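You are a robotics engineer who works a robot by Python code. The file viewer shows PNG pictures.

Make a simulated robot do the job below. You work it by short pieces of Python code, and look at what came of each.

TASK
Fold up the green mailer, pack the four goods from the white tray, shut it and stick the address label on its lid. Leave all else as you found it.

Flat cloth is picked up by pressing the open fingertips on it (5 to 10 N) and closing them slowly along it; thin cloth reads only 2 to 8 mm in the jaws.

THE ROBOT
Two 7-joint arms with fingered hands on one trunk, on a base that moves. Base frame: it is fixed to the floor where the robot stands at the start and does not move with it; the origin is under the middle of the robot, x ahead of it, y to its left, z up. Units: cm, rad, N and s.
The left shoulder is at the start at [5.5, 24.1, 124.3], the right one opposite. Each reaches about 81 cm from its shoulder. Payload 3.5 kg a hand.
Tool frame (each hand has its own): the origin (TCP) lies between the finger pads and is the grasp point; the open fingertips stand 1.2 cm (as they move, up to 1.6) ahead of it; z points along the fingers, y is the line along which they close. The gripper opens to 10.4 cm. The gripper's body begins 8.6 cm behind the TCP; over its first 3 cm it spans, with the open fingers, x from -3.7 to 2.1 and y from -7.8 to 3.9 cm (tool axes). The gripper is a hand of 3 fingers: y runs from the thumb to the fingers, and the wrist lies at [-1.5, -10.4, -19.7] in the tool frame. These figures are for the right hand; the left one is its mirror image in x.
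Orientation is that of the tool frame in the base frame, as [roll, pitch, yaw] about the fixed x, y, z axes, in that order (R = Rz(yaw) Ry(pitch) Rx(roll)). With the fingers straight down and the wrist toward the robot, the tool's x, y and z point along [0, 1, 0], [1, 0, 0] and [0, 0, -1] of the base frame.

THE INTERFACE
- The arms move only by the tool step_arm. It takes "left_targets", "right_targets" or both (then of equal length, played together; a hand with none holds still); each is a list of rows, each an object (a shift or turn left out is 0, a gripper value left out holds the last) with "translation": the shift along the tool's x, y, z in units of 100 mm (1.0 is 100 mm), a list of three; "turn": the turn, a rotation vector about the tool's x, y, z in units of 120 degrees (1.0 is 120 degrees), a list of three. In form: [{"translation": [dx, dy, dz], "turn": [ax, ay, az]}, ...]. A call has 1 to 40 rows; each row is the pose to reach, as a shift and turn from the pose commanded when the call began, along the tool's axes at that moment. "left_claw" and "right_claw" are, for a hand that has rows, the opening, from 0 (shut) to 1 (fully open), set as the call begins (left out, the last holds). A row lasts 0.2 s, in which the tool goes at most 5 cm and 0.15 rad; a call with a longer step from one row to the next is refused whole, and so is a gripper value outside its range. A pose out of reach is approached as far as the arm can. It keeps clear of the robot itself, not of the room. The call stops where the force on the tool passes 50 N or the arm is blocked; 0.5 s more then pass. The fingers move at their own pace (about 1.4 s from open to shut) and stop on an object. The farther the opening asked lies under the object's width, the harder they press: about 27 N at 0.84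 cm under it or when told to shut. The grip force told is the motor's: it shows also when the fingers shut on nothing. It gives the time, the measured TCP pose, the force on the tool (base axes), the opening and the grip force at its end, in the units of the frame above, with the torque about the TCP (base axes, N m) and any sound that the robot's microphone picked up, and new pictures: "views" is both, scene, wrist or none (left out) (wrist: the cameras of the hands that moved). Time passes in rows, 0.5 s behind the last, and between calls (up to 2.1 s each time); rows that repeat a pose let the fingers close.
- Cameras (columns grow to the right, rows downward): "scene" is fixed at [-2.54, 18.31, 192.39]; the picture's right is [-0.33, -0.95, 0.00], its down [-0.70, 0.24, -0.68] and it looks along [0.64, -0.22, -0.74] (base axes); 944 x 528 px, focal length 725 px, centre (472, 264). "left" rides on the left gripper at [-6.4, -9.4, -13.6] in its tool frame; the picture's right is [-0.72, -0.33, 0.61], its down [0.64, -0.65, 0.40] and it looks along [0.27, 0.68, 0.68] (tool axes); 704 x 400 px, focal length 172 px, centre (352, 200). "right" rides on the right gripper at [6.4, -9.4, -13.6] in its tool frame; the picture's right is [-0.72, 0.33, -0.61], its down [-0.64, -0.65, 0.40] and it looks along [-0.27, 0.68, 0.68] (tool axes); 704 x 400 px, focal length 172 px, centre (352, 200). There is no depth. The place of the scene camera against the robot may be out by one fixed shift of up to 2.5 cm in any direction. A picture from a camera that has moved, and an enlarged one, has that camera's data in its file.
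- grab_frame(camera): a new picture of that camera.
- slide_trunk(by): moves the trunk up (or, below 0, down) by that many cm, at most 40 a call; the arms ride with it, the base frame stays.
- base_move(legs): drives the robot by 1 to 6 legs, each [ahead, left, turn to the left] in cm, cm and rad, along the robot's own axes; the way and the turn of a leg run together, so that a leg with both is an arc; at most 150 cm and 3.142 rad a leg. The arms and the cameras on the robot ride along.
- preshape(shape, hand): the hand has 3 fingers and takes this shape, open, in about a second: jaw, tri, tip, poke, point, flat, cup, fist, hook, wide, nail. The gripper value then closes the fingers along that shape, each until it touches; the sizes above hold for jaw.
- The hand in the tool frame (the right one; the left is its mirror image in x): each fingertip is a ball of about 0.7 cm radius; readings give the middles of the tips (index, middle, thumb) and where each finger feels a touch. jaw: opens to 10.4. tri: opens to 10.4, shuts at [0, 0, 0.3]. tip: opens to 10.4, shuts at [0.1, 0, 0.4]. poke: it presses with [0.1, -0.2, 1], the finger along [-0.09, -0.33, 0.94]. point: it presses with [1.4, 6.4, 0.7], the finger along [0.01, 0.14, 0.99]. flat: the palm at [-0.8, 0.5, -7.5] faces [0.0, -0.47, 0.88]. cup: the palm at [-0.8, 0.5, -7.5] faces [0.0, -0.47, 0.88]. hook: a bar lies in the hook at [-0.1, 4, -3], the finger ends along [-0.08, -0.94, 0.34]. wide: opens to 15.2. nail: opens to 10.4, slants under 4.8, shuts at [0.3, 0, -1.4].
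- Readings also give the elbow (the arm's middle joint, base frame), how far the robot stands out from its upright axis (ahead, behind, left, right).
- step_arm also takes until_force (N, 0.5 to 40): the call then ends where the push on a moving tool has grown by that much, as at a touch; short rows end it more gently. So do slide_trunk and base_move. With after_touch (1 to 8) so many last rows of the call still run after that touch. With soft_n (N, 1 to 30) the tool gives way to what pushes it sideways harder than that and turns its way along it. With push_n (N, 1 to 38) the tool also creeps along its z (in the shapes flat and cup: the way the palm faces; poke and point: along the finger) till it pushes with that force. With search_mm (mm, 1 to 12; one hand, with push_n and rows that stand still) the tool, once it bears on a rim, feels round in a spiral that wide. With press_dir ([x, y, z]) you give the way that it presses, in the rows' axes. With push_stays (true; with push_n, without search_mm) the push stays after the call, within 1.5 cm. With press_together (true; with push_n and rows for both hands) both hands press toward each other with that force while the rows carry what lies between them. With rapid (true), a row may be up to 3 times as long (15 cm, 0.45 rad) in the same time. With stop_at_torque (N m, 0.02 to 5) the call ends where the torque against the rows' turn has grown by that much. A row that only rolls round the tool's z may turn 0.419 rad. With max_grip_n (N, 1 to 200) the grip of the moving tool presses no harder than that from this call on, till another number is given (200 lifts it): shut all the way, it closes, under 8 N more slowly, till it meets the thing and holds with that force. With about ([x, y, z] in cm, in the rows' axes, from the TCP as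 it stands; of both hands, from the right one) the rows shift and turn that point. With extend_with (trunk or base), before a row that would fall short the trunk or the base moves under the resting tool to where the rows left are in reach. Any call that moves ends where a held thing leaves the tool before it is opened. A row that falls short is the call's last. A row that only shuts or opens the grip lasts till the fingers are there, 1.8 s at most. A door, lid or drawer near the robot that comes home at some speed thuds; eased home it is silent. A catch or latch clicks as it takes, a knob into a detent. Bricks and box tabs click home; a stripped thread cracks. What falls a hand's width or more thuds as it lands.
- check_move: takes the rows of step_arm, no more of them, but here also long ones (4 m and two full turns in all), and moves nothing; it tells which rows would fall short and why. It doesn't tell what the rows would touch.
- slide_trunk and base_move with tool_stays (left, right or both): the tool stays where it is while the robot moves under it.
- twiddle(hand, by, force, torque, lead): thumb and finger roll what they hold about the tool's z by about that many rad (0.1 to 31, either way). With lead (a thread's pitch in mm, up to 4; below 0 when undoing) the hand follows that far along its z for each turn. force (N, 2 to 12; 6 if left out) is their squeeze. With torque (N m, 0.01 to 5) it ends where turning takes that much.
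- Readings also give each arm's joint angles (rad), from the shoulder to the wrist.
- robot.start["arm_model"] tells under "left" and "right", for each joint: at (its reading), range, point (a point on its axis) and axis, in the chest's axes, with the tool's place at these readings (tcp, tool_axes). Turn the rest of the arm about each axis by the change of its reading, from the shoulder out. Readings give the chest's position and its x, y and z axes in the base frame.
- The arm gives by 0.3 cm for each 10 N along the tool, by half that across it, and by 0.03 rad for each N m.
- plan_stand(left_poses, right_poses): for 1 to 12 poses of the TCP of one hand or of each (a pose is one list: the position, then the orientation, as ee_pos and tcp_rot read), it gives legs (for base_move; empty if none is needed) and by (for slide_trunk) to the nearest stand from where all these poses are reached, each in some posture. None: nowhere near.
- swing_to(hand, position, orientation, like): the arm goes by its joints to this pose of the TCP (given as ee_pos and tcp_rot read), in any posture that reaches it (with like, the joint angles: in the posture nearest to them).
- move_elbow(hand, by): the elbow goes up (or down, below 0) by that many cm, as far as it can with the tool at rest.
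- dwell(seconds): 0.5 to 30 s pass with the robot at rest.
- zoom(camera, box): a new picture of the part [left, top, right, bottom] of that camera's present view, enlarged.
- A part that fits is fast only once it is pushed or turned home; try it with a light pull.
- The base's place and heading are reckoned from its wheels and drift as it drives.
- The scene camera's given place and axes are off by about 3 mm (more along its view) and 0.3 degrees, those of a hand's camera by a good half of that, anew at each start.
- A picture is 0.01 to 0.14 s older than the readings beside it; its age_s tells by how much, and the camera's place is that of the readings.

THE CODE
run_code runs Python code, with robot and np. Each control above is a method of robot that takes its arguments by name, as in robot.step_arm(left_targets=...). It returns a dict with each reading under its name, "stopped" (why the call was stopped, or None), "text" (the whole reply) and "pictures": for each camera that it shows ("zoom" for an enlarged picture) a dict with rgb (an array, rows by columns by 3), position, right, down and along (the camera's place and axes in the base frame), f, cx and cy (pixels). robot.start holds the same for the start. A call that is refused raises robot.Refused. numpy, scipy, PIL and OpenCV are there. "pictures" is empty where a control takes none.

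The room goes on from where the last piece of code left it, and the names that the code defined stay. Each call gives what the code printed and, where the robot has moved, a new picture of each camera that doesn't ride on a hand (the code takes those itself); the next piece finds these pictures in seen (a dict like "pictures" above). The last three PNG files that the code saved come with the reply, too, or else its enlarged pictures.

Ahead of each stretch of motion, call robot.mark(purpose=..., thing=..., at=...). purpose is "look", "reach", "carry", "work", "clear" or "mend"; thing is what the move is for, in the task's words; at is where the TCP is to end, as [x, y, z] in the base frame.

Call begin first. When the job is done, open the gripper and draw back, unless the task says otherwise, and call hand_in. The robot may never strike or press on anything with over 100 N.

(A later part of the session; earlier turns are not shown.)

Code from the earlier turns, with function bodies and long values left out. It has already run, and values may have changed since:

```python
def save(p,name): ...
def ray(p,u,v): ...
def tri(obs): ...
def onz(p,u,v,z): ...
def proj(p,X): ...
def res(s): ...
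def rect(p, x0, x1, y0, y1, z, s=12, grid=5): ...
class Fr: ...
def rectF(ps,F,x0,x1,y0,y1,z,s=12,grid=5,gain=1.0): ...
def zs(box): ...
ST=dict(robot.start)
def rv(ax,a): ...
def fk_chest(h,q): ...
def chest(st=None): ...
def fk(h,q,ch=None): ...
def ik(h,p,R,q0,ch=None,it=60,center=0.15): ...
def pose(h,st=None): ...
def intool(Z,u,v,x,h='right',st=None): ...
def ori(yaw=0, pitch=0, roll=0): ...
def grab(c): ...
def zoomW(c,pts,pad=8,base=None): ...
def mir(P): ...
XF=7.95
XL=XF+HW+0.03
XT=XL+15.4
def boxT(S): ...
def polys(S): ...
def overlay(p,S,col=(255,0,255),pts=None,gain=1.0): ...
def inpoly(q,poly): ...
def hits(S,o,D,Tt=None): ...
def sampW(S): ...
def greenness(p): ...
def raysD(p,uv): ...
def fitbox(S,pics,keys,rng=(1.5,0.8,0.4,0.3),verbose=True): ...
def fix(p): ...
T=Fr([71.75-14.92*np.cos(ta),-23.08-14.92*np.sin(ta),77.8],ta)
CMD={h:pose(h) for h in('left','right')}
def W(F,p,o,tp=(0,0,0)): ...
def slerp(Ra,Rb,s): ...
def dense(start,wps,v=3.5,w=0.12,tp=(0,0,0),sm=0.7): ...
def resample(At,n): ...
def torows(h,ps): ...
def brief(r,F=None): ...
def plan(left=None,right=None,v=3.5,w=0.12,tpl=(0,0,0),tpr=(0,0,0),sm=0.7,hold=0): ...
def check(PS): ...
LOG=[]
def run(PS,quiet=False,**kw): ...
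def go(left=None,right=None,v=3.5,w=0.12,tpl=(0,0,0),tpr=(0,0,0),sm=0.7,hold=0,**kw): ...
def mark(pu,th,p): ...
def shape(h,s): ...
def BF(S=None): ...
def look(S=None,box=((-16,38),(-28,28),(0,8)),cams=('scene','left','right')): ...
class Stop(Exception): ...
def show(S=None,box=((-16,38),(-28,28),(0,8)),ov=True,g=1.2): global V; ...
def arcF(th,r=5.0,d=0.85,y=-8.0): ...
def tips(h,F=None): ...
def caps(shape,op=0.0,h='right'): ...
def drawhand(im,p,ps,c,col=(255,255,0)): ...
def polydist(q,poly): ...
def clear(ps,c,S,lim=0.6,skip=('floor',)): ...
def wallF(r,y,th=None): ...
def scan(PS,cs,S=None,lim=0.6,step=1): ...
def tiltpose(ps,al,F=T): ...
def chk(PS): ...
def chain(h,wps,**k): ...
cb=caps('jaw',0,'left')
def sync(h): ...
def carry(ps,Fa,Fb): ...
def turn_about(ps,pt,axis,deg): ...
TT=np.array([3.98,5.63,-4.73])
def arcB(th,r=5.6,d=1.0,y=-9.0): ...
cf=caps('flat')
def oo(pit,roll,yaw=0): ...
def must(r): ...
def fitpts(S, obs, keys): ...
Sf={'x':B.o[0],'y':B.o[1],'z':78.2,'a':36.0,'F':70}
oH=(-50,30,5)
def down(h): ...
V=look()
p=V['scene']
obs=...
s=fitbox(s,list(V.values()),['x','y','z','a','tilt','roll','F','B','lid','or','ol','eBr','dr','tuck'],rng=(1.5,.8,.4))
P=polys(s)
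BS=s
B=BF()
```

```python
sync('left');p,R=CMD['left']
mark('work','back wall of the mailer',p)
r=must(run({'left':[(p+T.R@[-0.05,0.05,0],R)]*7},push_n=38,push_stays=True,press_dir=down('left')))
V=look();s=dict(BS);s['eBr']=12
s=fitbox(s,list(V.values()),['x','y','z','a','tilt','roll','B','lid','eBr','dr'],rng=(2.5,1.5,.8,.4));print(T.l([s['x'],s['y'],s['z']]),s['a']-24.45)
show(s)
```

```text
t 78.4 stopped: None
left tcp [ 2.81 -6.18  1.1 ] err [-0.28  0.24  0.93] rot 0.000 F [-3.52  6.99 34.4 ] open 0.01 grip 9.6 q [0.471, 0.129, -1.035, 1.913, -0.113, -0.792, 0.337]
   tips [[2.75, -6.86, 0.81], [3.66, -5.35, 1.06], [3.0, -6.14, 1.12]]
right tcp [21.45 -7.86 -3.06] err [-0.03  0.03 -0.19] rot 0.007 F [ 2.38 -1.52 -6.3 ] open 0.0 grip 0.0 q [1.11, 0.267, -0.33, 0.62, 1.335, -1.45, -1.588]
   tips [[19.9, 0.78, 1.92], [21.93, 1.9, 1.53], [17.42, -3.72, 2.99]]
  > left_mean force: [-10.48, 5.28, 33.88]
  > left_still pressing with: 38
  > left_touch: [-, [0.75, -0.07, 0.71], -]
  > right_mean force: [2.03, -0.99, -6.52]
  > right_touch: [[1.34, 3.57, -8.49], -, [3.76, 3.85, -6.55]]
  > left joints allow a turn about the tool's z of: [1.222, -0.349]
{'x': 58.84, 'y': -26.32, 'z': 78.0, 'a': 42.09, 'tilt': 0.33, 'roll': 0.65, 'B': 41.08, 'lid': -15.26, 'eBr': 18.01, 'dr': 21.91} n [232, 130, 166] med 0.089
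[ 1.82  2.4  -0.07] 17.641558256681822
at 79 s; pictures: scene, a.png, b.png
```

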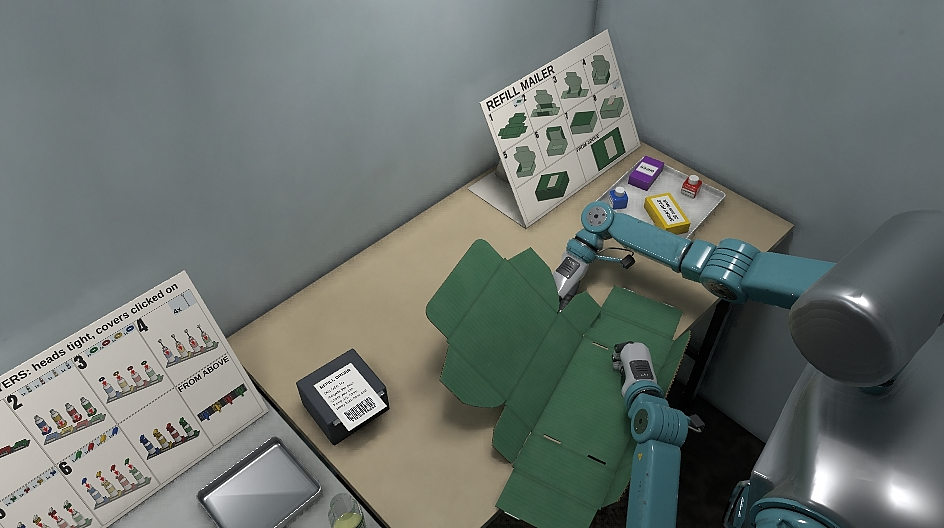

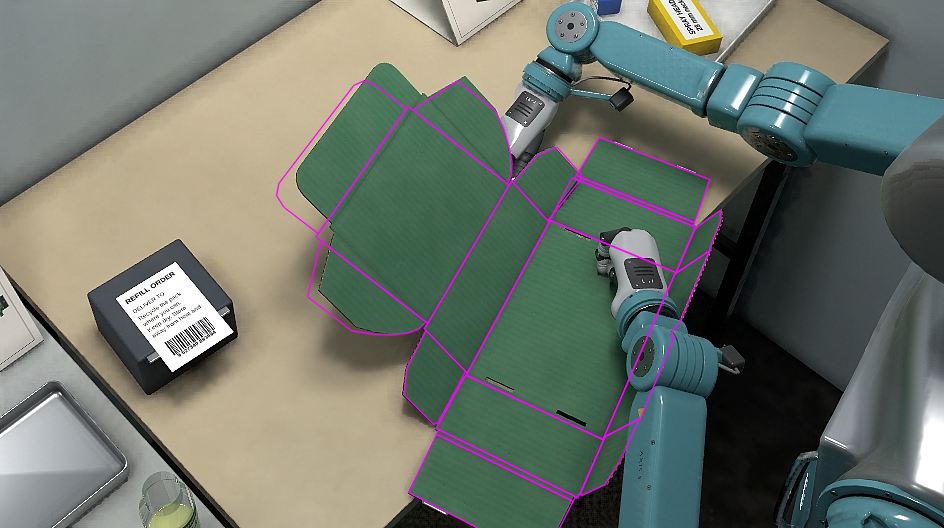

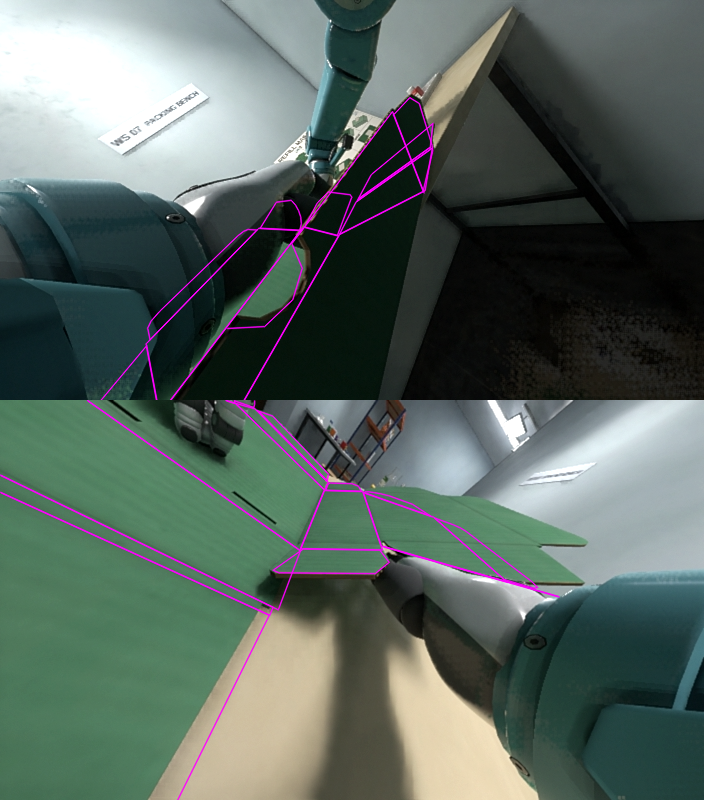

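```python
BS=dict(x=s['x'],y=s['y'],z=78.2,a=s['a'],F=70,B=41,eBr=18);B=BF();sync('right')
print(tips('right'),tips('left'))
Rw=[W(B,arcB(t,y=yy),(yw,15),TT) for t,yy,yw in ((50,-10.4,76),(60,-10,78),(70,-9.6,80),(80,-9.3,83),(90,-9,85),(100,-9,87))]
PS=plan(right=Rw,tpr=TT,v=1.0,w=0.05,hold=2);print(chk(PS))
mark('work','back wall of the mailer',Rw[-1][0])
r=must(run(PS))
BOX=((-12,16),(-22,22),(0,30))
V=look(box=BOX);s={**BS,'B':98,'eBr':10}
s=fitbox(s,[V['scene']],['x','y','a'],rng=(1.5,.8,.4))
show(s,box=BOX)
```

```text
[[ 16.74  -7.02   1.92]
 [ 19.01  -6.57   1.53]
 [ 13.01 -10.56   2.99]] [[-1.92 -9.1   0.81]
 [-0.6  -7.94  1.06]
 [-1.47 -8.49  1.12]]
every row is in reach
t 81.0 stopped: None
left tcp [ 2.82 -6.15  1.08] err [-0.27  0.27  0.91] rot 0.005 F [-3.55  4.03 35.6 ] open 0.01 grip 4.7 q [0.471, 0.131, -1.035, 1.911, -0.115, -0.785, 0.337]
   tips [[2.87, -7.06, 0.78], [3.62, -5.42, 1.03], [3.0, -6.11, 1.1]]
right tcp [17.08 -6.95 -0.02] err [ 0.02 -0.11  0.17] rot 0.010 F [ 2.95 -0.03 -0.4 ] open 9.59 grip 0.0 q [1.037, 0.298, -0.353, 0.888, 1.372, -1.634, -1.522]
   tips [[13.79, 1.13, 4.78], [15.55, 2.69, 4.61], [12.29, -3.79, 6.11]]
  > left_mean force: [-5.56, 2.05, 35.41]
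  > left_still pressing with: 38
  > left_touch: [-, [0.72, 0.03, 0.7], [0.07, -0.03, 0.54]]
  > right_mean force: [2.55, 2.18, -0.77]
  > right_touch: [-, -, [4.57, 5.79, -5.15]]
  > right joints allow a turn about the tool's z of: [4.014, -0.349]
{'x': 58.93, 'y': -26.44, 'a': 41.87} n [181] med 0.136
at 81 s; pictures: scene, a.png, b.png
```

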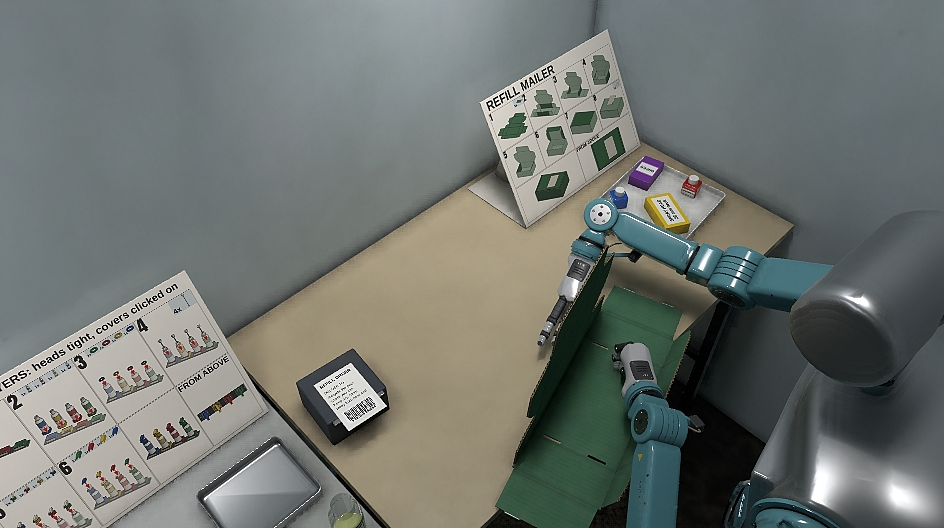

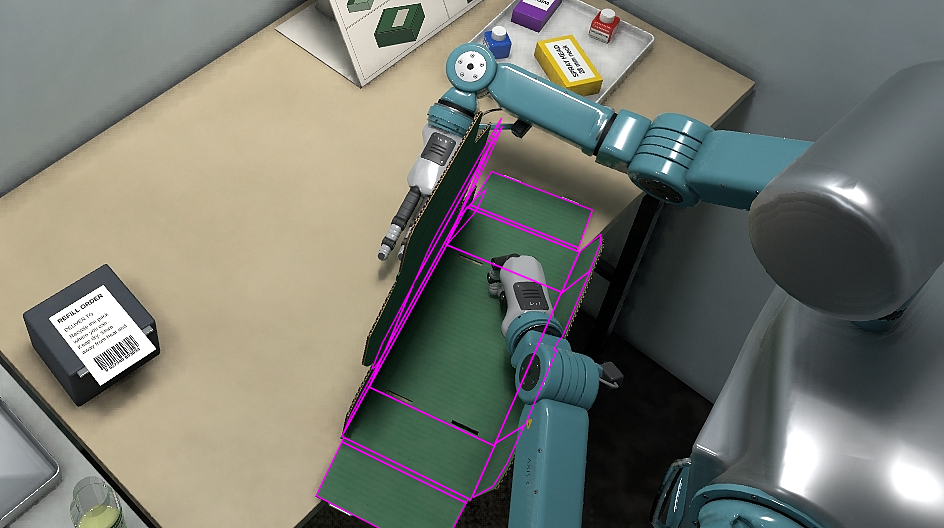

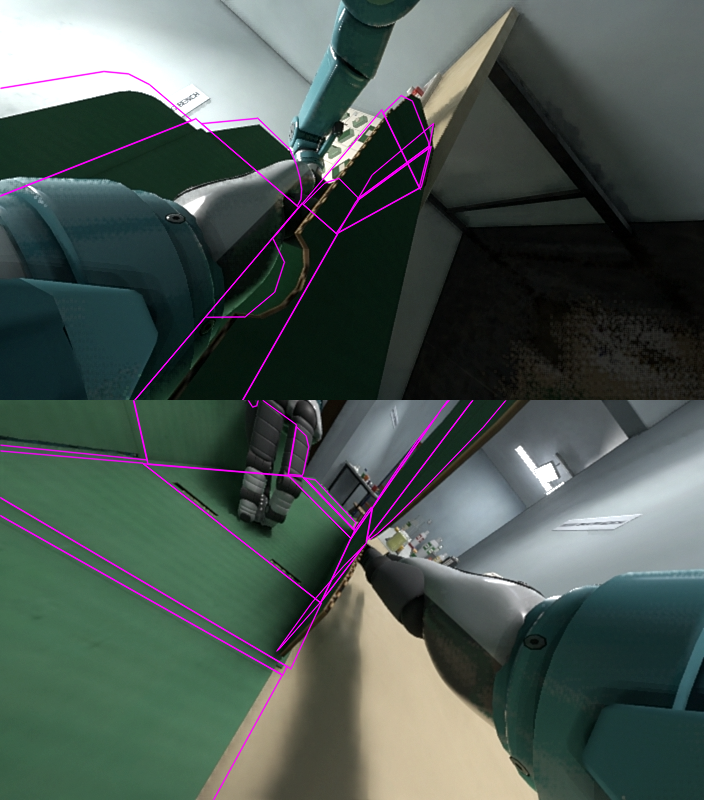

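```python
s={**BS,'B':93,'eBr':5,'lid':-2}
s=fitbox(s,list(V.values()),['B','lid'],rng=(2.5,1.5,.8,.4));BS=s
Rw=[W(B,arcB(t,r=5.5),(yw,15,ro),TT) for t,yw,ro in ((110,89,-1),(120,90,-3),(130,91,-5),(140,92,-7),(150,93,-9),(157,93,-10))]
print([clear(w_,cf,{**BS,'B':t-6,'lid':-30,'eBr':0},0.6) for w_,t in zip(Rw[2:],(130,140,150,157))])
PS=plan(right=Rw,tpr=TT,v=1.0,w=0.05,hold=2);print(chk(PS))
mark('work','back wall of the mailer',Rw[-1][0])
r=must(run(PS))
V=look(box=BOX);s={**BS,'B':148,'eBr':0,'lid':-30}
show(s,box=BOX)
```

```text
{'B': 98.28, 'lid': -5.94} n [293, 130, 180] med 0.194
[{'B': (-0.5, 11), 'eBr': (0.3, 11)}, {'B': (-0.5, 11), 'eBr': (0.3, 11)}, {'B': (-0.5, 11), 'eBr': (0.3, 11)}, {'B': (-0.5, 11), 'eBr': (0.2, 11)}]
every row is in reach
t 83.3 stopped: None
left tcp [ 2.79 -6.15  1.06] err [-0.31  0.27  0.89] rot 0.009 F [-3.51  4.12 36.4 ] open 0.01 grip 5.3 q [0.468, 0.131, -1.035, 1.909, -0.124, -0.778, 0.337]
   tips [[2.84, -7.06, 0.76], [3.75, -5.54, 1.02], [2.97, -6.11, 1.08]]
right tcp [13.97 -7.37 -1.12] err [0.16 0.01 0.9 ] rot 0.023 F [5.18 0.28 9.9 ] open 9.59 grip 0.0 q [0.853, 0.358, -0.314, 1.159, 1.415, -1.616, -1.621]
   tips [[9.17, -0.02, 3.59], [10.75, 1.71, 3.76], [8.96, -4.47, 4.59]]
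  > left_mean force: [-5.55, 3.05, 36.28]
  > left_still pressing with: 38
  > left_touch: [-, [0.72, 0.02, 0.75], [0.03, 0.13, 0.55]]
  > right_mean force: [5.2, 2.0, 9.45]
  > right_touch: [-, -, [3.52, 5.6, -4.34]]
  > right joints allow a turn about the tool's z of: [2.269, -1.745]
at 83 s; pictures: scene, a.png, b.png
```

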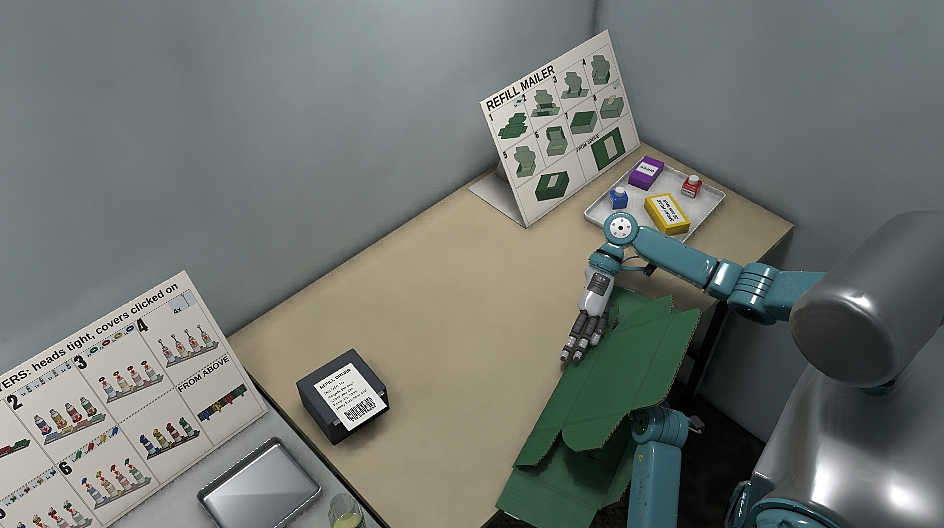

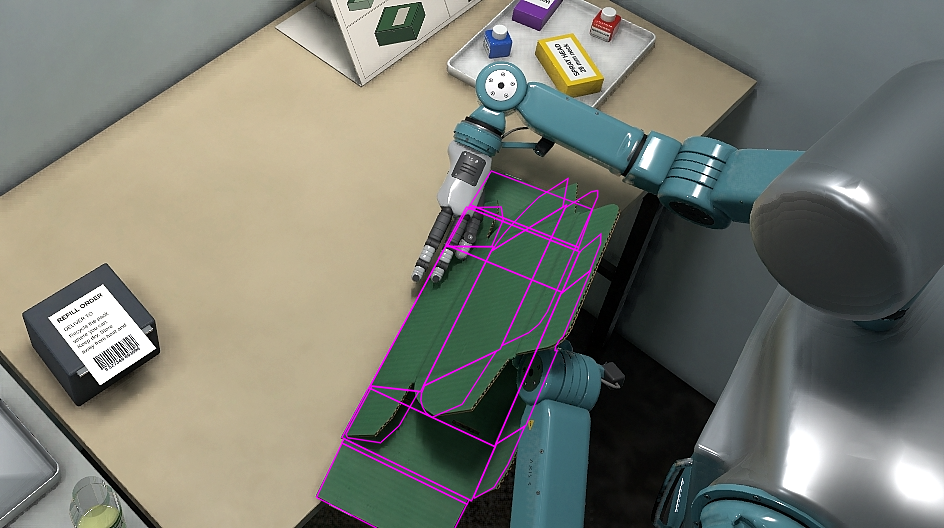

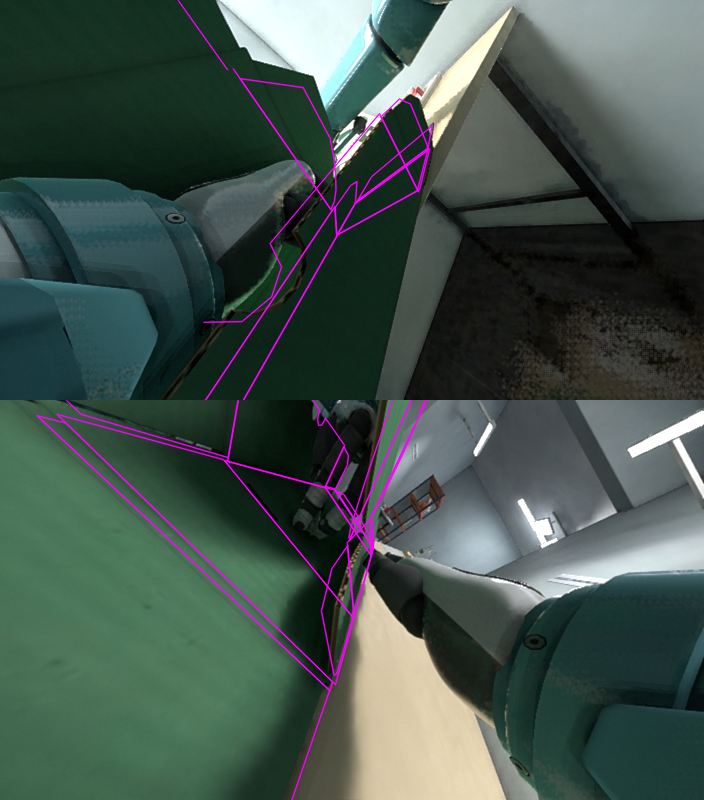

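```python
s={**BS,'B':138,'eBr':0,'lid':-14}
s=fitbox(s,[V['scene'],V['right']],['B','lid','tuck','dl','eBl'],rng=(2.5,1.5,.8,.4))
s=fitbox(s,[V['scene']],['x','y','a','B','lid','tuck','dl','eBl'],rng=(1.5,.8,.4));BS=s
print(tips('right'))
save(overlay(V['scene'],s),'a.png');save(overlay(V['right'],s,gain=1.3),'b.png')
```

```text
{'B': 140.2, 'lid': -13.73, 'tuck': 4.29, 'dl': 0.0, 'eBl': -3.68} n [213, 149] med 0.124
{'x': 59.03, 'y': -26.47, 'a': 42.06, 'B': 136.23, 'lid': -6.6, 'tuck': -1.92, 'dl': 0.0, 'eBl': -3.19} n [217] med 0.041
[[ 6.26 -4.53  3.59]
 [ 8.3  -3.36  3.76]
 [ 4.72 -8.7   4.59]]
at 83 s; pictures: a.png, b.png
```

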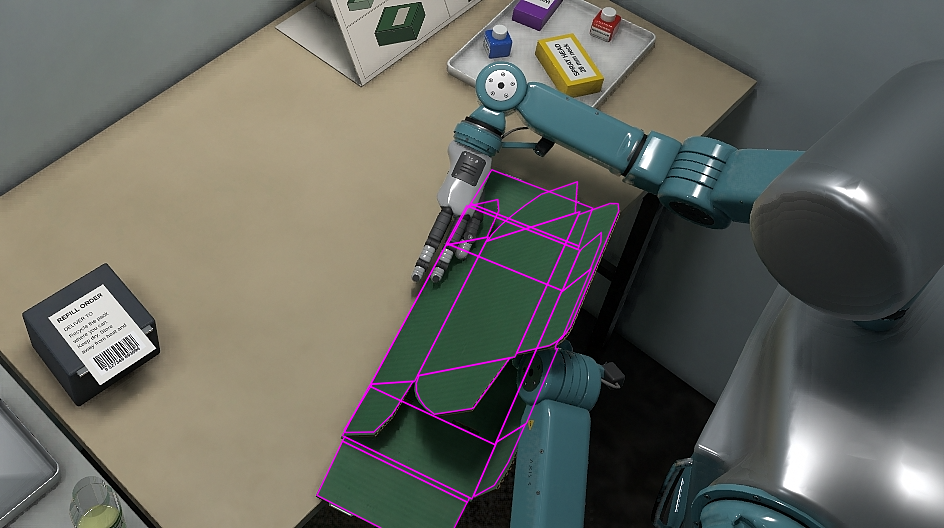

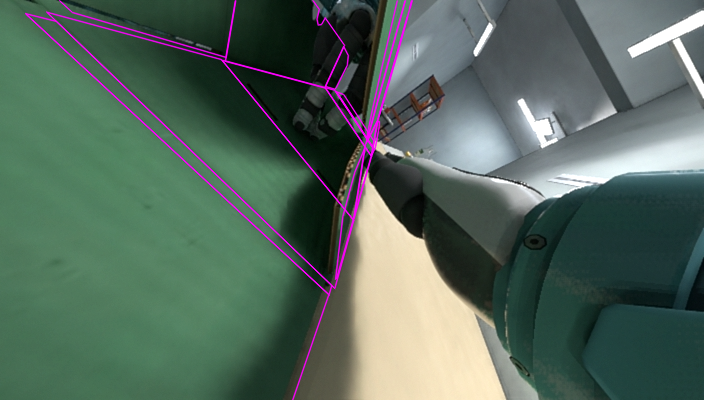

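```python
B=BF()
Rw=[W(B,arcB(t,r=5.5),(yw,15,ro),TT) for t,yw,ro in ((140,92,-7),(120,90,-4),(100,87,-1),(80,84,0),(60,80,0))]
PS=plan(right=Rw,tpr=TT,v=1.6,w=0.07);print(chk(PS))
mark('clear','back wall of the mailer',Rw[-1][0])
r=must(run(PS))
V=look(box=BOX);s={**BS,'B':70,'eBr':5,'lid':-2,'tuck':0,'eBl':0}
s=fitbox(s,[V['scene']],['B','lid'],rng=(3,2.5,1.5,.8,.4))
s=fitbox(s,[V['scene']],['x','y','a','B','lid','F'],rng=(1.5,.8,.4));BS=s
show(s,box=BOX)
```

```text
every row is in reach
t 86.1 stopped: None
left tcp [ 2.8  -6.16  1.06] err [-0.29  0.26  0.89] rot 0.004 F [-3.76  4.78 36.8 ] open 0.01 grip 5.6 q [0.469, 0.131, -1.035, 1.909, -0.119, -0.782, 0.337]
   tips [[2.86, -7.06, 0.76], [3.76, -5.54, 1.01], [2.99, -6.11, 1.08]]
right tcp [20.37 -6.65 -1.69] err [ 0.18 -0.1  -0.08] rot 0.006 F [ 1.03 -0.14  0.  ] open 9.59 grip 0.1 q [1.129, 0.248, -0.346, 0.637, 1.33, -1.522, -1.599]
   tips [[18.03, 1.77, 3.08], [19.96, 3.11, 2.91], [15.71, -3.02, 4.31]]
  > left_still pressing with: 38
  > left_touch: [-, [0.72, 0.03, 0.66], [0.07, 0.11, 0.46]]
  > right joints allow a turn about the tool's z of: [3.491, 0.0]
{'B': 59.24, 'lid': 0.14} n [293] med 0.121
{'x': 58.85, 'y': -26.32, 'a': 42.01, 'B': 59.77, 'lid': -0.59, 'F': 67.85} n [287] med 0.044
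at 86 s; pictures: scene, a.png, b.png
```

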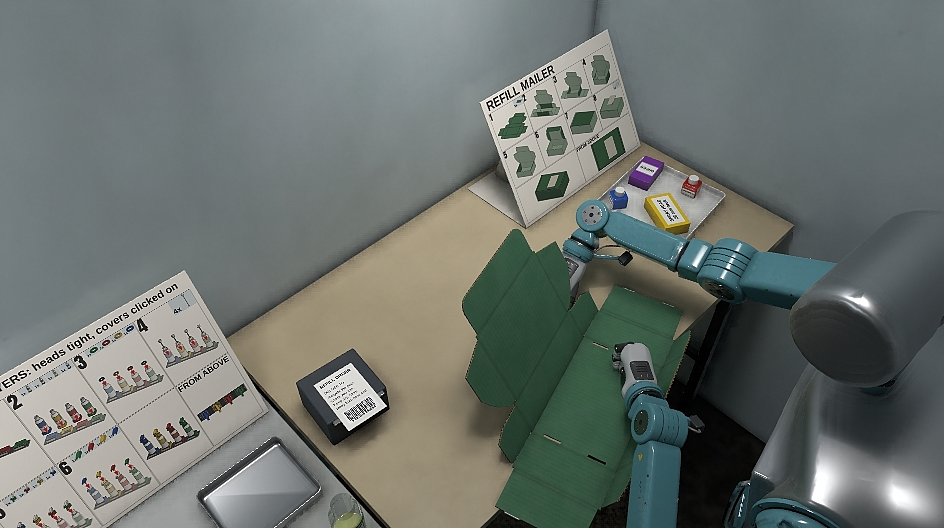

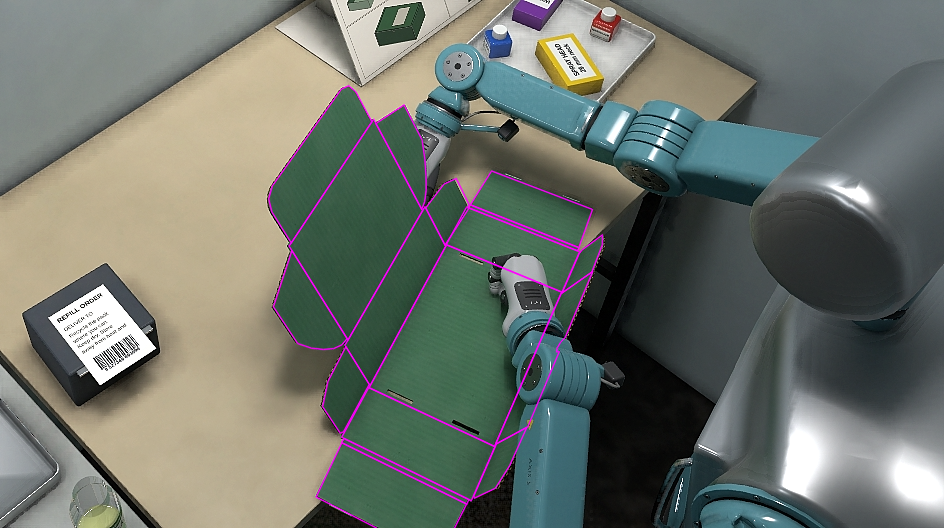

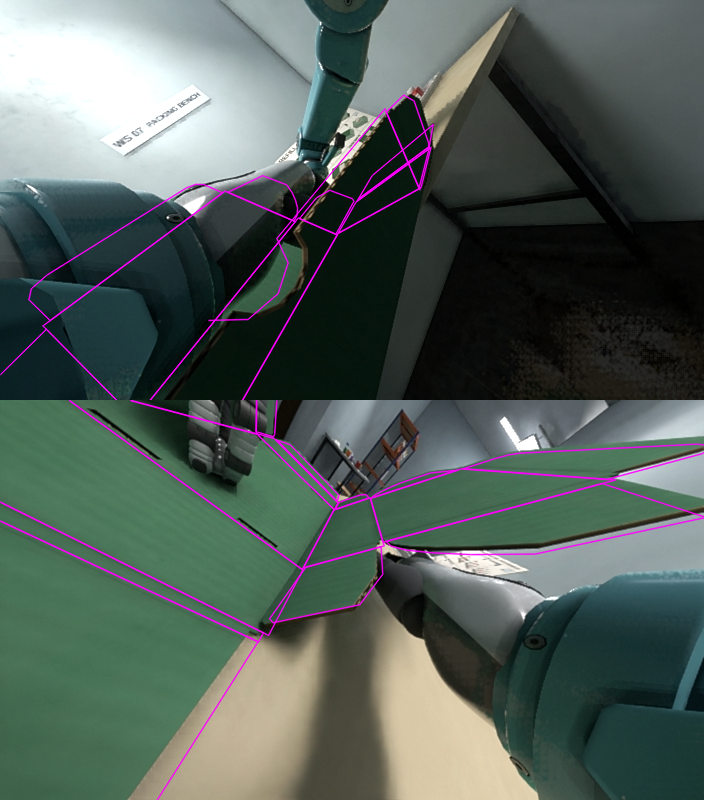

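```python
B=BF();sync('left');sync('right');p,R=CMD['left'];p=pose('left')[0]
oV=(-70,10,0)
L1=[(p+[0,0,1.8],R),W(B,(2.5,0,3.2),(-62,18,2)),W(B,(5.8,8,2.1),oV)]
PS=plan(left=L1);print(chk(PS));scan(PS,{'left':cb},lim=0.4)
B3=Fr(T.w([9,1.5,0]),T.a-np.radians(3))
def midF(Fa,Fb,s): return Fr(Fa.o*(1-s)+Fb.o*s,Fa.a*(1-s)+Fb.a*s)
L2=[W(midF(B,B3,s_),(7.0,8,2.0),oV) for s_ in (0,0.33,0.66,1)]
R2=[W(midF(B,B3,s_),arcB(60,r=5.5,d=1.1),(80,15),TT) for s_ in (0.001,0.33,0.66,1)]
print(chk(chain('left',L1+L2)),chk(plan(right=R2,tpr=TT)))
print([chk(plan(right=[R2[-1],W(B3,arcB(t),(yw,15),TT)],tpr=TT)) for t,yw in ((80,84),(100,88),(150,93))])
```

```text
every row is in reach
left 0 {'F': (0.4, 2), 'table': (-0.5, 12)}
every row is in reach every row is in reach
['every row is in reach', 'every row is in reach', 'every row is in reach']
at 86 s; pictures: scene
```

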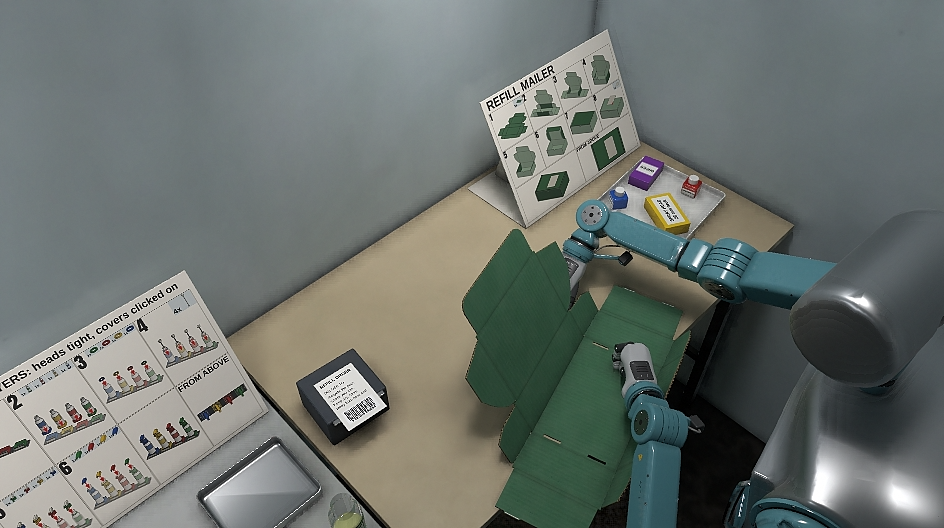

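```python
B3=Fr(T.w([9,4.2,0]),T.a-np.radians(3))
mark('work','green mailer',W(B3,(7.0,8,2.0),oV)[0])
r=must(go(left=L1[:2],quiet=True));sync('left')
r=must(go(left=L1[2:],quiet=True))
L2=[W(midF(B,B3,s_),(7.0,8,2.0),oV) for s_ in (0,0.33,0.66,1)]
R2=[W(midF(B,B3,s_),arcB(60,r=5.5,d=1.1),(80,15),TT) for s_ in (0.001,0.33,0.66,1)]
r=must(go(left=L2,right=R2,tpr=TT,v=1.3,w=0.05))
s={**BS,'x':B3.o[0],'y':B3.o[1],'a':np.degrees(B3.a)}
V=look(s,box=BOX)
s=fitbox(s,[V['scene']],['x','y','a'],rng=(3,2.5,1.5,.8,.4))
s=fitbox(s,[V['scene']],['x','y','a','B','lid','F'],rng=(1.5,.8,.4));print(T.l([s['x'],s['y'],78]),s['a']-24.45)
show(s,box=BOX)
```

```text
t 92.5 stopped: None
left tcp [16.54 11.78  1.9 ] err [ 0.13 -0.04 -0.1 ] rot 0.006 F [ 0.32 -0.26  1.4 ] open 0.01 grip 26.6 q [1.183, 0.244, -0.887, 1.047, 1.477, -1.162, -0.988]
   tips [[15.89, 11.68, 1.69], [17.81, 11.94, 1.66], [16.82, 11.49, 2.05]]
right tcp [ 23.02 -10.31  -1.8 ] err [-0.08  0.09 -0.14] rot 0.007 F [ 1.04 -0.36  0.6 ] open 9.59 grip 0.1 q [0.946, 0.351, -0.251, 0.958, 1.281, -1.328, -1.267]
   tips [[23.79, -1.6, 2.97], [26.06, -1.03, 2.8], [20.0, -5.21, 4.21]]
  > left joints allow a turn about the tool's z of: [0.349, -2.967]
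  > right joints allow a turn about the tool's z of: [3.316, -0.349]
{'x': 63.65, 'y': -20.4, 'a': 14.74} n [336] med 0.061
{'x': 63.61, 'y': -20.41, 'a': 14.74, 'B': 48.64, 'lid': 0.51, 'F': 68.65} n [441] med 0.026
[ 8.62  5.8  -0.07] -9.706166877809348
at 93 s; pictures: scene, a.png, b.png
```

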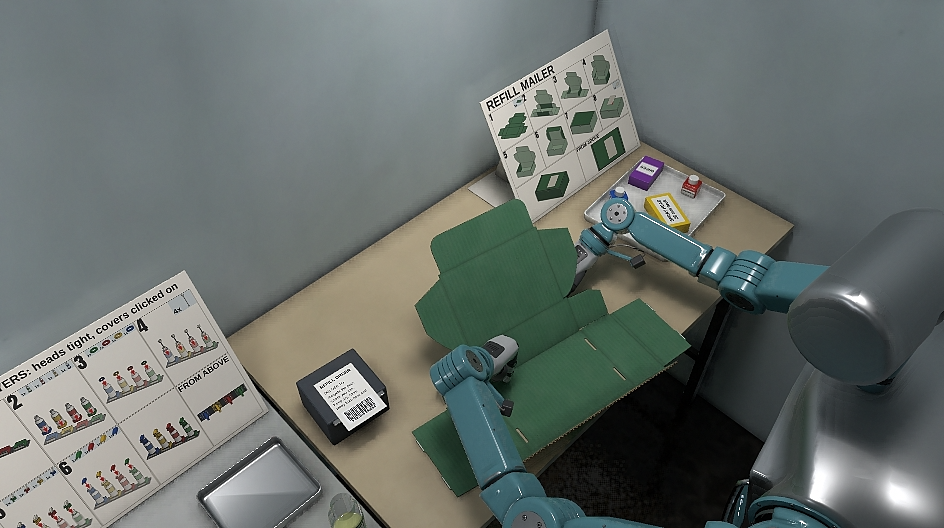

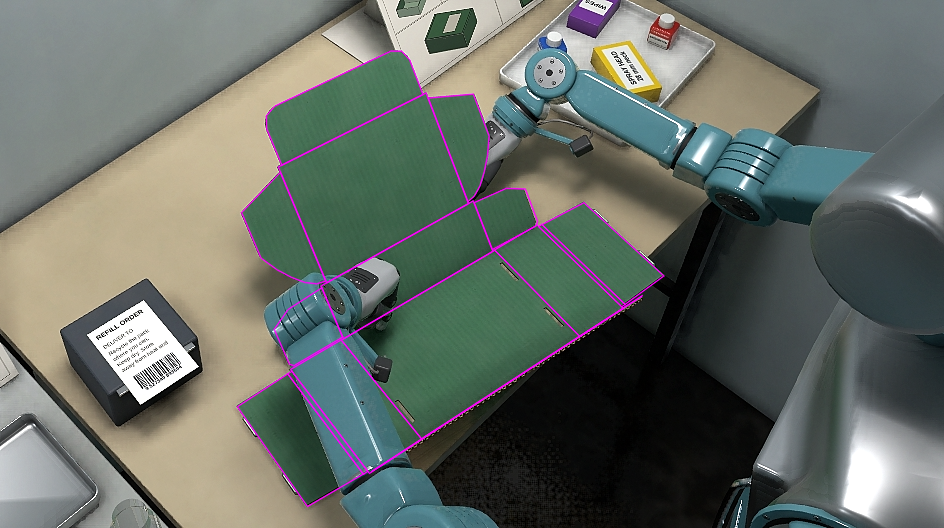

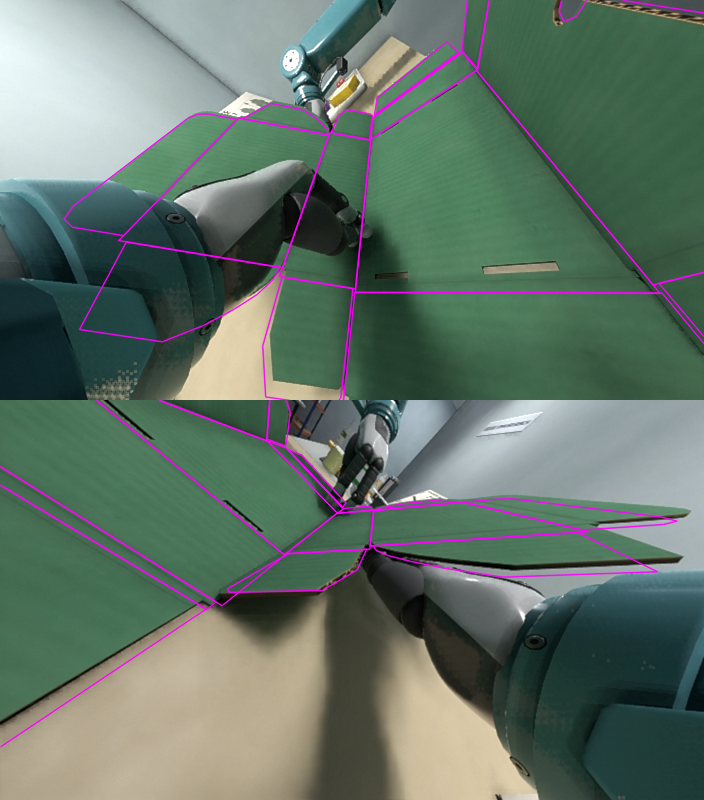

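```python
BS=s;B=BF()
r=robot.dwell(seconds=3);ST.update(r);brief(r,B)
print(B.R.T@np.array(r['right_wrist_force']),r['right_ft_torque'],r['left_ft_torque'])
V=look(box=BOX);s=fitbox(BS,[V['scene']],['x','y','a','B','lid','F'],rng=(1.5,.8,.4))
print(clear(pose('right'),cf,s,1.5),clear(pose('left'),cb,s,1.5))
Z=robot.zoom(camera='right',box=[330,110,450,200])['pictures']['zoom'];save(np.clip(Z['rgb']*1.6,0,255).astype(np.uint8),'a.png')
for r_ in LOG: 
    if r_['t']>20 and r_['t']<32 or r_['t']>76: print(r_['t'],r_['right_wrist_force'],r_['right_ft_torque'],r_.get('right_mean force'))
```

```text
t 95.5 stopped: None
left tcp [6.8  7.24 1.9 ] err [ 0.14 -0.01 -0.1 ] rot 0.006 F [-0.89  0.54  0.2 ] open 0.01 grip 26.8 q [1.183, 0.244, -0.887, 1.047, 1.477, -1.162, -0.986]
   tips [[6.18, 7.02, 1.69], [8.03, 7.6, 1.66], [7.13, 7.0, 2.05]]
right tcp [ 16.92 -13.44  -1.79] err [-0.09  0.09 -0.13] rot 0.007 F [ 0.29 -0.49 -1.  ] open 9.59 grip 0.1 q [0.946, 0.351, -0.251, 0.956, 1.281, -1.328, -1.267]
   tips [[16.2, -4.73, 2.98], [18.35, -3.78, 2.81], [13.08, -8.92, 4.22]]
  > left_mean force: [-0.15, -0.08, 0.27]
  > right_mean force: [-0.02, 0.03, 0.17]
[ 0.29 -0.49 -1.  ] [-0.02, -0.03, -0.01] [0.0, -0.01, 0.01]
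{'x': 63.61, 'y': -20.41, 'a': 14.76, 'B': 48.63, 'lid': 0.51, 'F': 68.61} n [439] med 0.03
{'B': (0.3, 11), 'lid': (0.4, 11), 'eBr': (0.4, 11), 'dr': (0.0, 1)} {'B': (-0.0, 9), 'table': (0.7, 12)}
20.2 [0.1, -0.6, -0.1] [0.03, 0.01, 0.01] [0.17, 0.05, 0.15]
23.6 [-3.3, -2.3, 0.2] [0.2, -0.17, 0.22] [-3.1, -2.6, -0.62]
25.6 [0.1, 0.8, 0.1] [0.0, -0.01, 0.0] None
26.3 [0.1, -0.6, -1.0] [-0.01, 0.02, 0.0] [-0.05, 0.23, -0.02]
29.4 [-1.3, -0.4, 1.8] [0.15, -0.16, 0.19] [-3.0, -1.76, 1.25]
31.7 [0.1, -0.3, 1.5] [0.01, 0.02, -0.01] None
76.2 [2.6, -1.2, -4.1] [0.1, 0.14, -0.02] [2.88, -2.2, -3.98]
78.4 [2.8, -0.4, -6.3] [0.05, -0.06, 0.02] [2.03, -0.99, -6.52]
81.0 [2.7, 1.2, -0.4] [-0.11, 0.11, -0.09] [2.55, 2.18, -0.77]
83.3 [4.6, 2.4, 9.9] [-0.12, 0.85, -0.11] [5.2, 2.0, 9.45]
86.1 [1.0, 0.3, 0.0] [-0.02, -0.02, -0.03] None
87.6 [-0.8, -0.1, -0.5] [-0.01, 0.0, -0.01] None
89.0 [-0.4, 0.2, -0.9] [-0.02, 0.02, -0.02] None
92.5 [1.1, 0.1, 0.6] [0.01, 0.0, 0.01] None
at 96 s; pictures: scene, a.png
```

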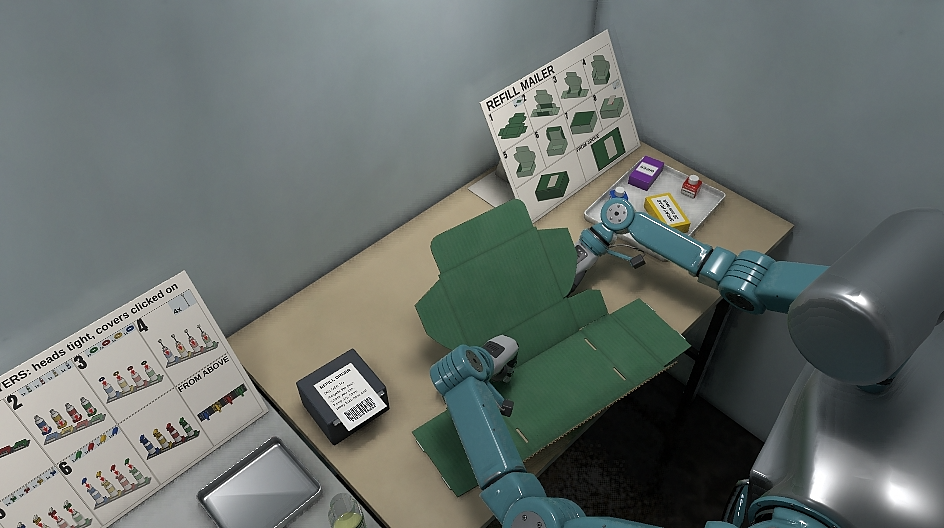

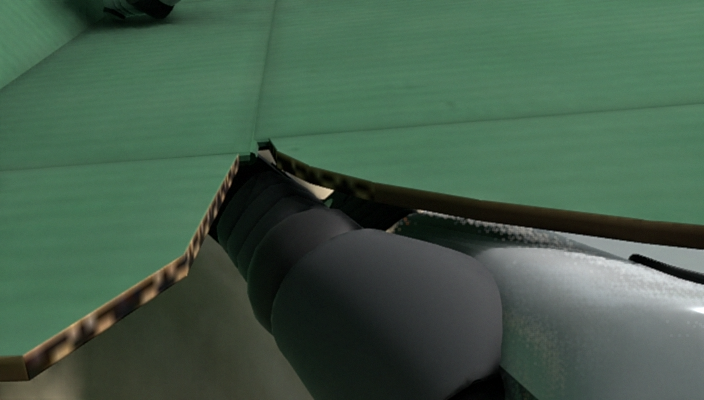

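```python
sync('left');sync('right')
oS=(-80,8,0)
L1=[W(B,(4,10,4),(-72,10,0)),W(B,(-1.5,21,3.5),oS),W(B,(-2,22.3,1.7),oS)+(1.5,)]
PS=plan(left=L1);print(chk(PS));scan(PS,{'left':cb},lim=0.4)
AR=((58,-8.3,87,0),(70,-7.3,88,0),(85,-6.3,90,0),(100,-6,92,-1),(115,-6,93,-3),(130,-6,94,-6),(145,-6,95,-9),(156,-6,95,-12),(164,-6,95,-14))
Rw=[W(B,arcB(t,r=5.6,y=yy),(yw,15,ro),TT) for t,yy,yw,ro in AR]
print(chk(plan(right=Rw,tpr=TT)))
for w_,a in zip(Rw,AR):
    S_={**BS,'B':min(a[0],160),'lid':0,'eBr':0};print(a[0],clear(w_,cf,S_,0.8),clear(L1[-1],cb,S_,1.5))
```

```text
every row is in reach
left 7 {'il': (0.3, 12)}
every row is in reach
58 {'B': (0.1, 11), 'lid': (0.7, 11), 'eBr': (0.3, 10), 'dr': (0.5, 1)} {'sl': (1.1, 7), 'il': (0.3, 12), 'table': (0.5, 12)}
70 {'B': (0.1, 11), 'eBr': (0.6, 10)} {'sl': (1.1, 7), 'il': (0.3, 12), 'table': (0.5, 12)}
85 {'B': (0.1, 11)} {'sl': (1.1, 7), 'il': (0.3, 12), 'table': (0.5, 12)}
100 {'B': (0.1, 11)} {'sl': (1.1, 7), 'il': (0.3, 12), 'table': (0.5, 12)}
115 {'B': (0.1, 11)} {'sl': (1.1, 7), 'il': (0.3, 12), 'table': (0.5, 12)}
130 {'B': (0.1, 11)} {'sl': (1.1, 7), 'il': (0.3, 12), 'table': (0.5, 12)}
145 {'B': (0.1, 11)} {'sl': (1.1, 7), 'il': (0.3, 12), 'table': (0.5, 12)}
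156 {'B': (0.1, 11)} {'sl': (1.1, 7), 'il': (0.3, 12), 'table': (0.5, 12)}
164 {'B': (-0.3, 11)} {'sl': (1.1, 7), 'il': (0.3, 12), 'table': (0.5, 12)}
at 96 s; pictures: scene
```

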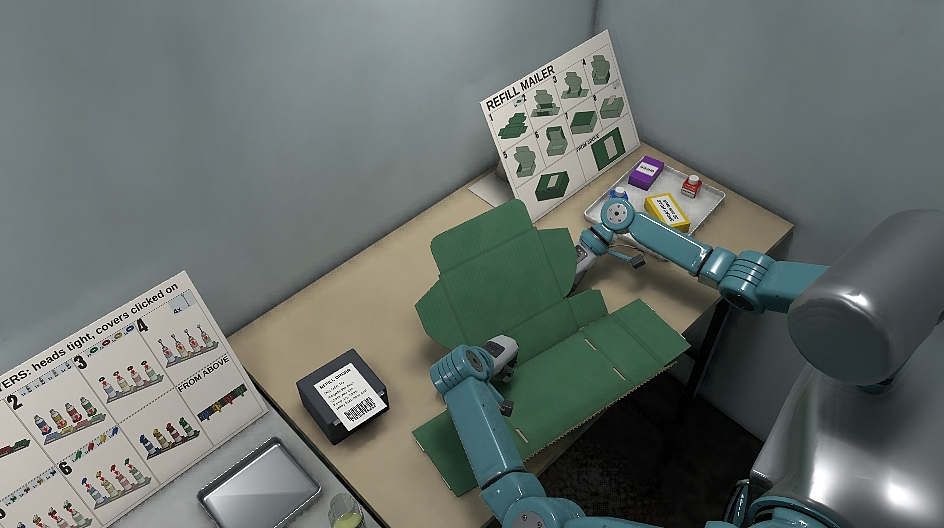

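```python
mark('reach','green mailer',L1[-1][0])
r=must(run(PS,quiet=True))
r=must(run({'left':[CMD['left']]*6},push_n=36,push_stays=True,press_dir=down('left'),quiet=True));print(B.R.T@r['left_wrist_force'])
mark('work','back wall of the mailer',Rw[-1][0])
r=must(go(right=Rw[:6],tpr=TT,v=1.2,w=0.06,hold=2))
V=look(box=BOX);s={**BS,'B':126,'lid':0}
s=fitbox(s,[V['scene']],['x','y','a','B','lid'],rng=(3,2.5,1.5,.8,.4));print(T.l([s['x'],s['y'],78]),s['a']-24.45)
show(s,box=BOX)
```

```text
[-8.39 -0.07 35.8 ]
t 101.8 stopped: None
left tcp [10.47 28.    1.3 ] err [-0.12  0.1   1.07] rot 0.001 F [-6.93  0.95 33.9 ] open 0.01 grip 26.6 q [1.164, 0.51, -0.798, 0.977, 1.691, -1.525, -1.485]
   tips [[9.84, 28.16, 1.12], [11.79, 28.04, 1.14], [10.65, 27.64, 1.45]]
right tcp [16.57 -5.8  -0.31] err [-0.23 -0.17  0.18] rot 0.004 F [3.58 0.13 0.9 ] open 9.59 grip 0.0 q [0.75, 0.382, -0.311, 1.403, 1.258, -1.316, -1.126]
   tips [[15.83, 2.97, 4.34], [18.03, 3.82, 4.36], [12.35, -1.16, 5.25]]
  > left_mean force: [-6.79, -2.49, 34.33]
  > left_still pressing with: 36
  > left_touch: [[-0.6, 0.03, 0.55], [0.91, -0.13, 0.54], -]
  > right_mean force: [2.18, 1.0, 0.72]
  > right_touch: [-, -, [4.66, 5.87, -3.94]]
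  > right joints allow a turn about the tool's z of: [1.92, -2.094]
{'x': 63.63, 'y': -20.63, 'a': 14.55, 'B': 116.94, 'lid': 18.88} n [500] med 0.041
[ 8.54  5.59 -0.07] -9.898435976373385
at 102 s; pictures: scene, a.png, b.png
```

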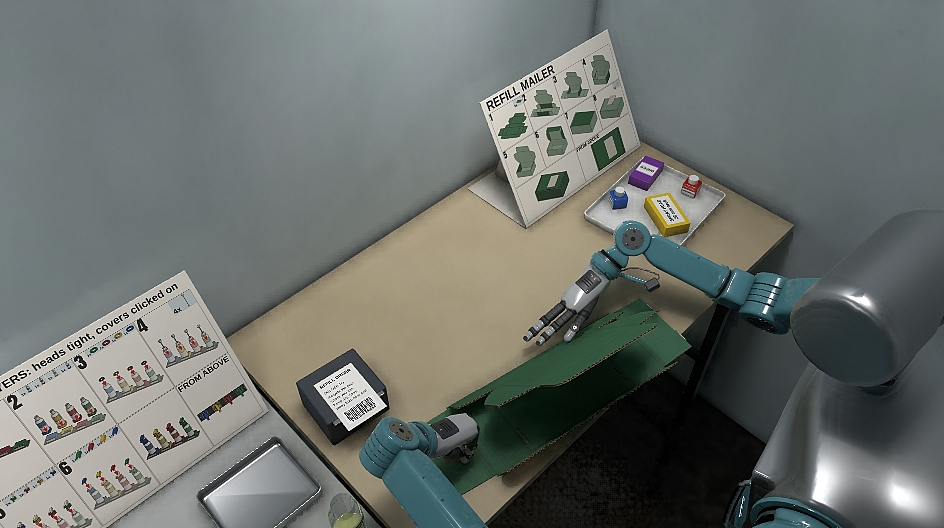

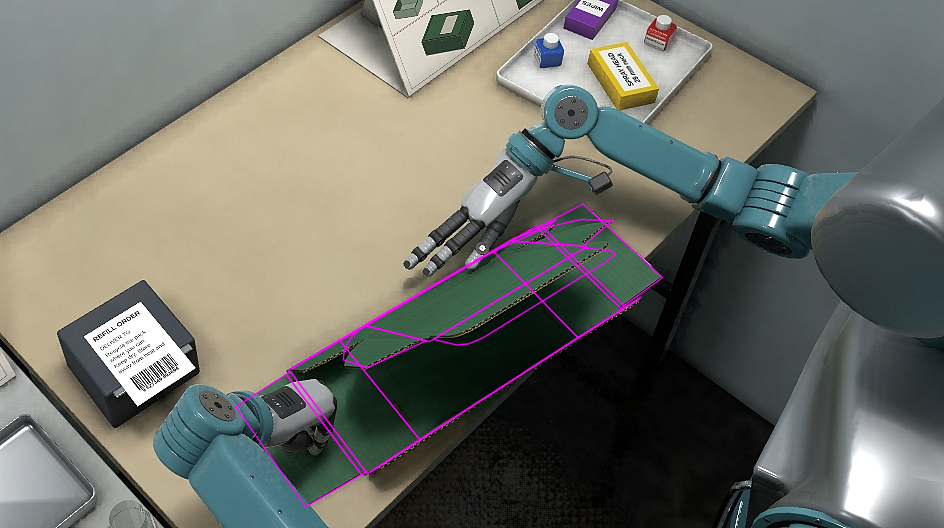

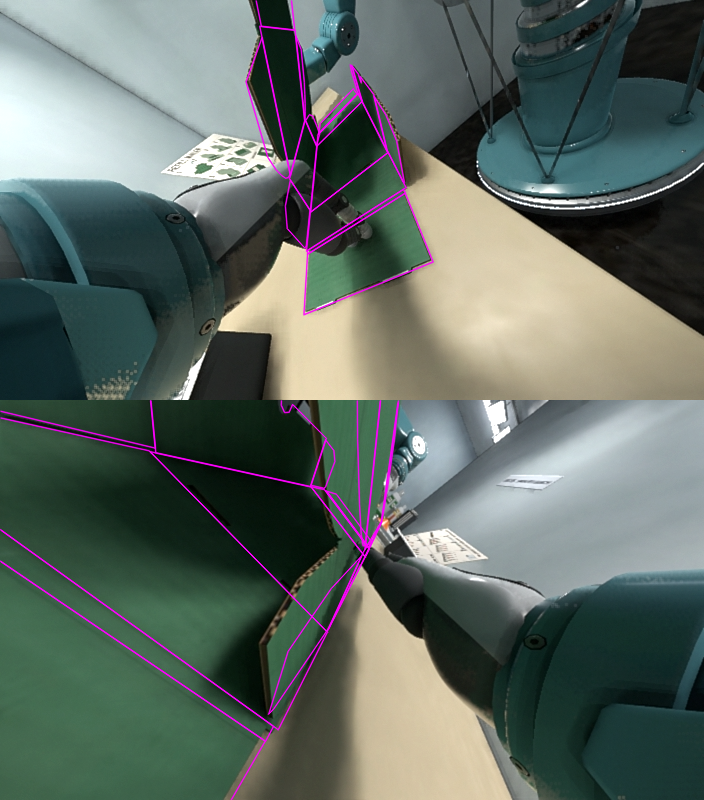

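```python
BS.update(x=s['x'],y=s['y'],a=s['a'])
R2=Rw[6:]+[W(B,arcB(167,r=5.7,y=-6),(95,15,-14),TT)]
r=must(go(right=R2,tpr=TT,v=1.0,w=0.05,hold=3))
V=look(box=((-22,16),(-22,22),(0,12)));s={**BS,'B':160,'lid':0,'eBr':0}
s=fitbox(s,[V['scene'],V['left']],['B','lid','F'],rng=(1.5,.8,.4))
show(s,box=((-22,16),(-22,22),(0,12)))
```

```text
t 104.2 stopped: None
left tcp [10.63 28.01  1.18] err [0.04 0.1  0.95] rot 0.008 F [-2.9  -0.11 34.6 ] open 0.01 grip 27.6 q [1.164, 0.508, -0.798, 0.976, 1.689, -1.522, -1.492]
   tips [[10.03, 28.31, 0.88], [11.85, 27.89, 1.0], [11.01, 27.67, 1.29]]
right tcp [15.14 -5.39 -1.68] err [-0.01 -0.2   0.8 ] rot 0.030 F [ 4.15 -0.79 11.2 ] open 9.59 grip 0.1 q [0.625, 0.396, -0.302, 1.538, 1.229, -1.211, -1.203]
   tips [[13.64, 3.3, 2.94], [15.8, 4.18, 3.27], [9.9, -0.92, 3.11]]
  > left_mean force: [-3.86, -0.99, 34.87]
  > left_still pressing with: 36
  > left_touch: [[-0.61, -0.08, 0.28], [0.97, 0.07, 0.5], -]
  > right_mean force: [6.33, 0.37, 11.97]
  > right_touch: [-, -, [5.11, 5.58, -3.88]]
  > right joints allow a turn about the tool's z of: [1.222, -2.618]
{'B': 169.58, 'lid': -13.94, 'F': 63.45} n [104, 98] med 0.221
at 104 s; pictures: scene, a.png, b.png
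```

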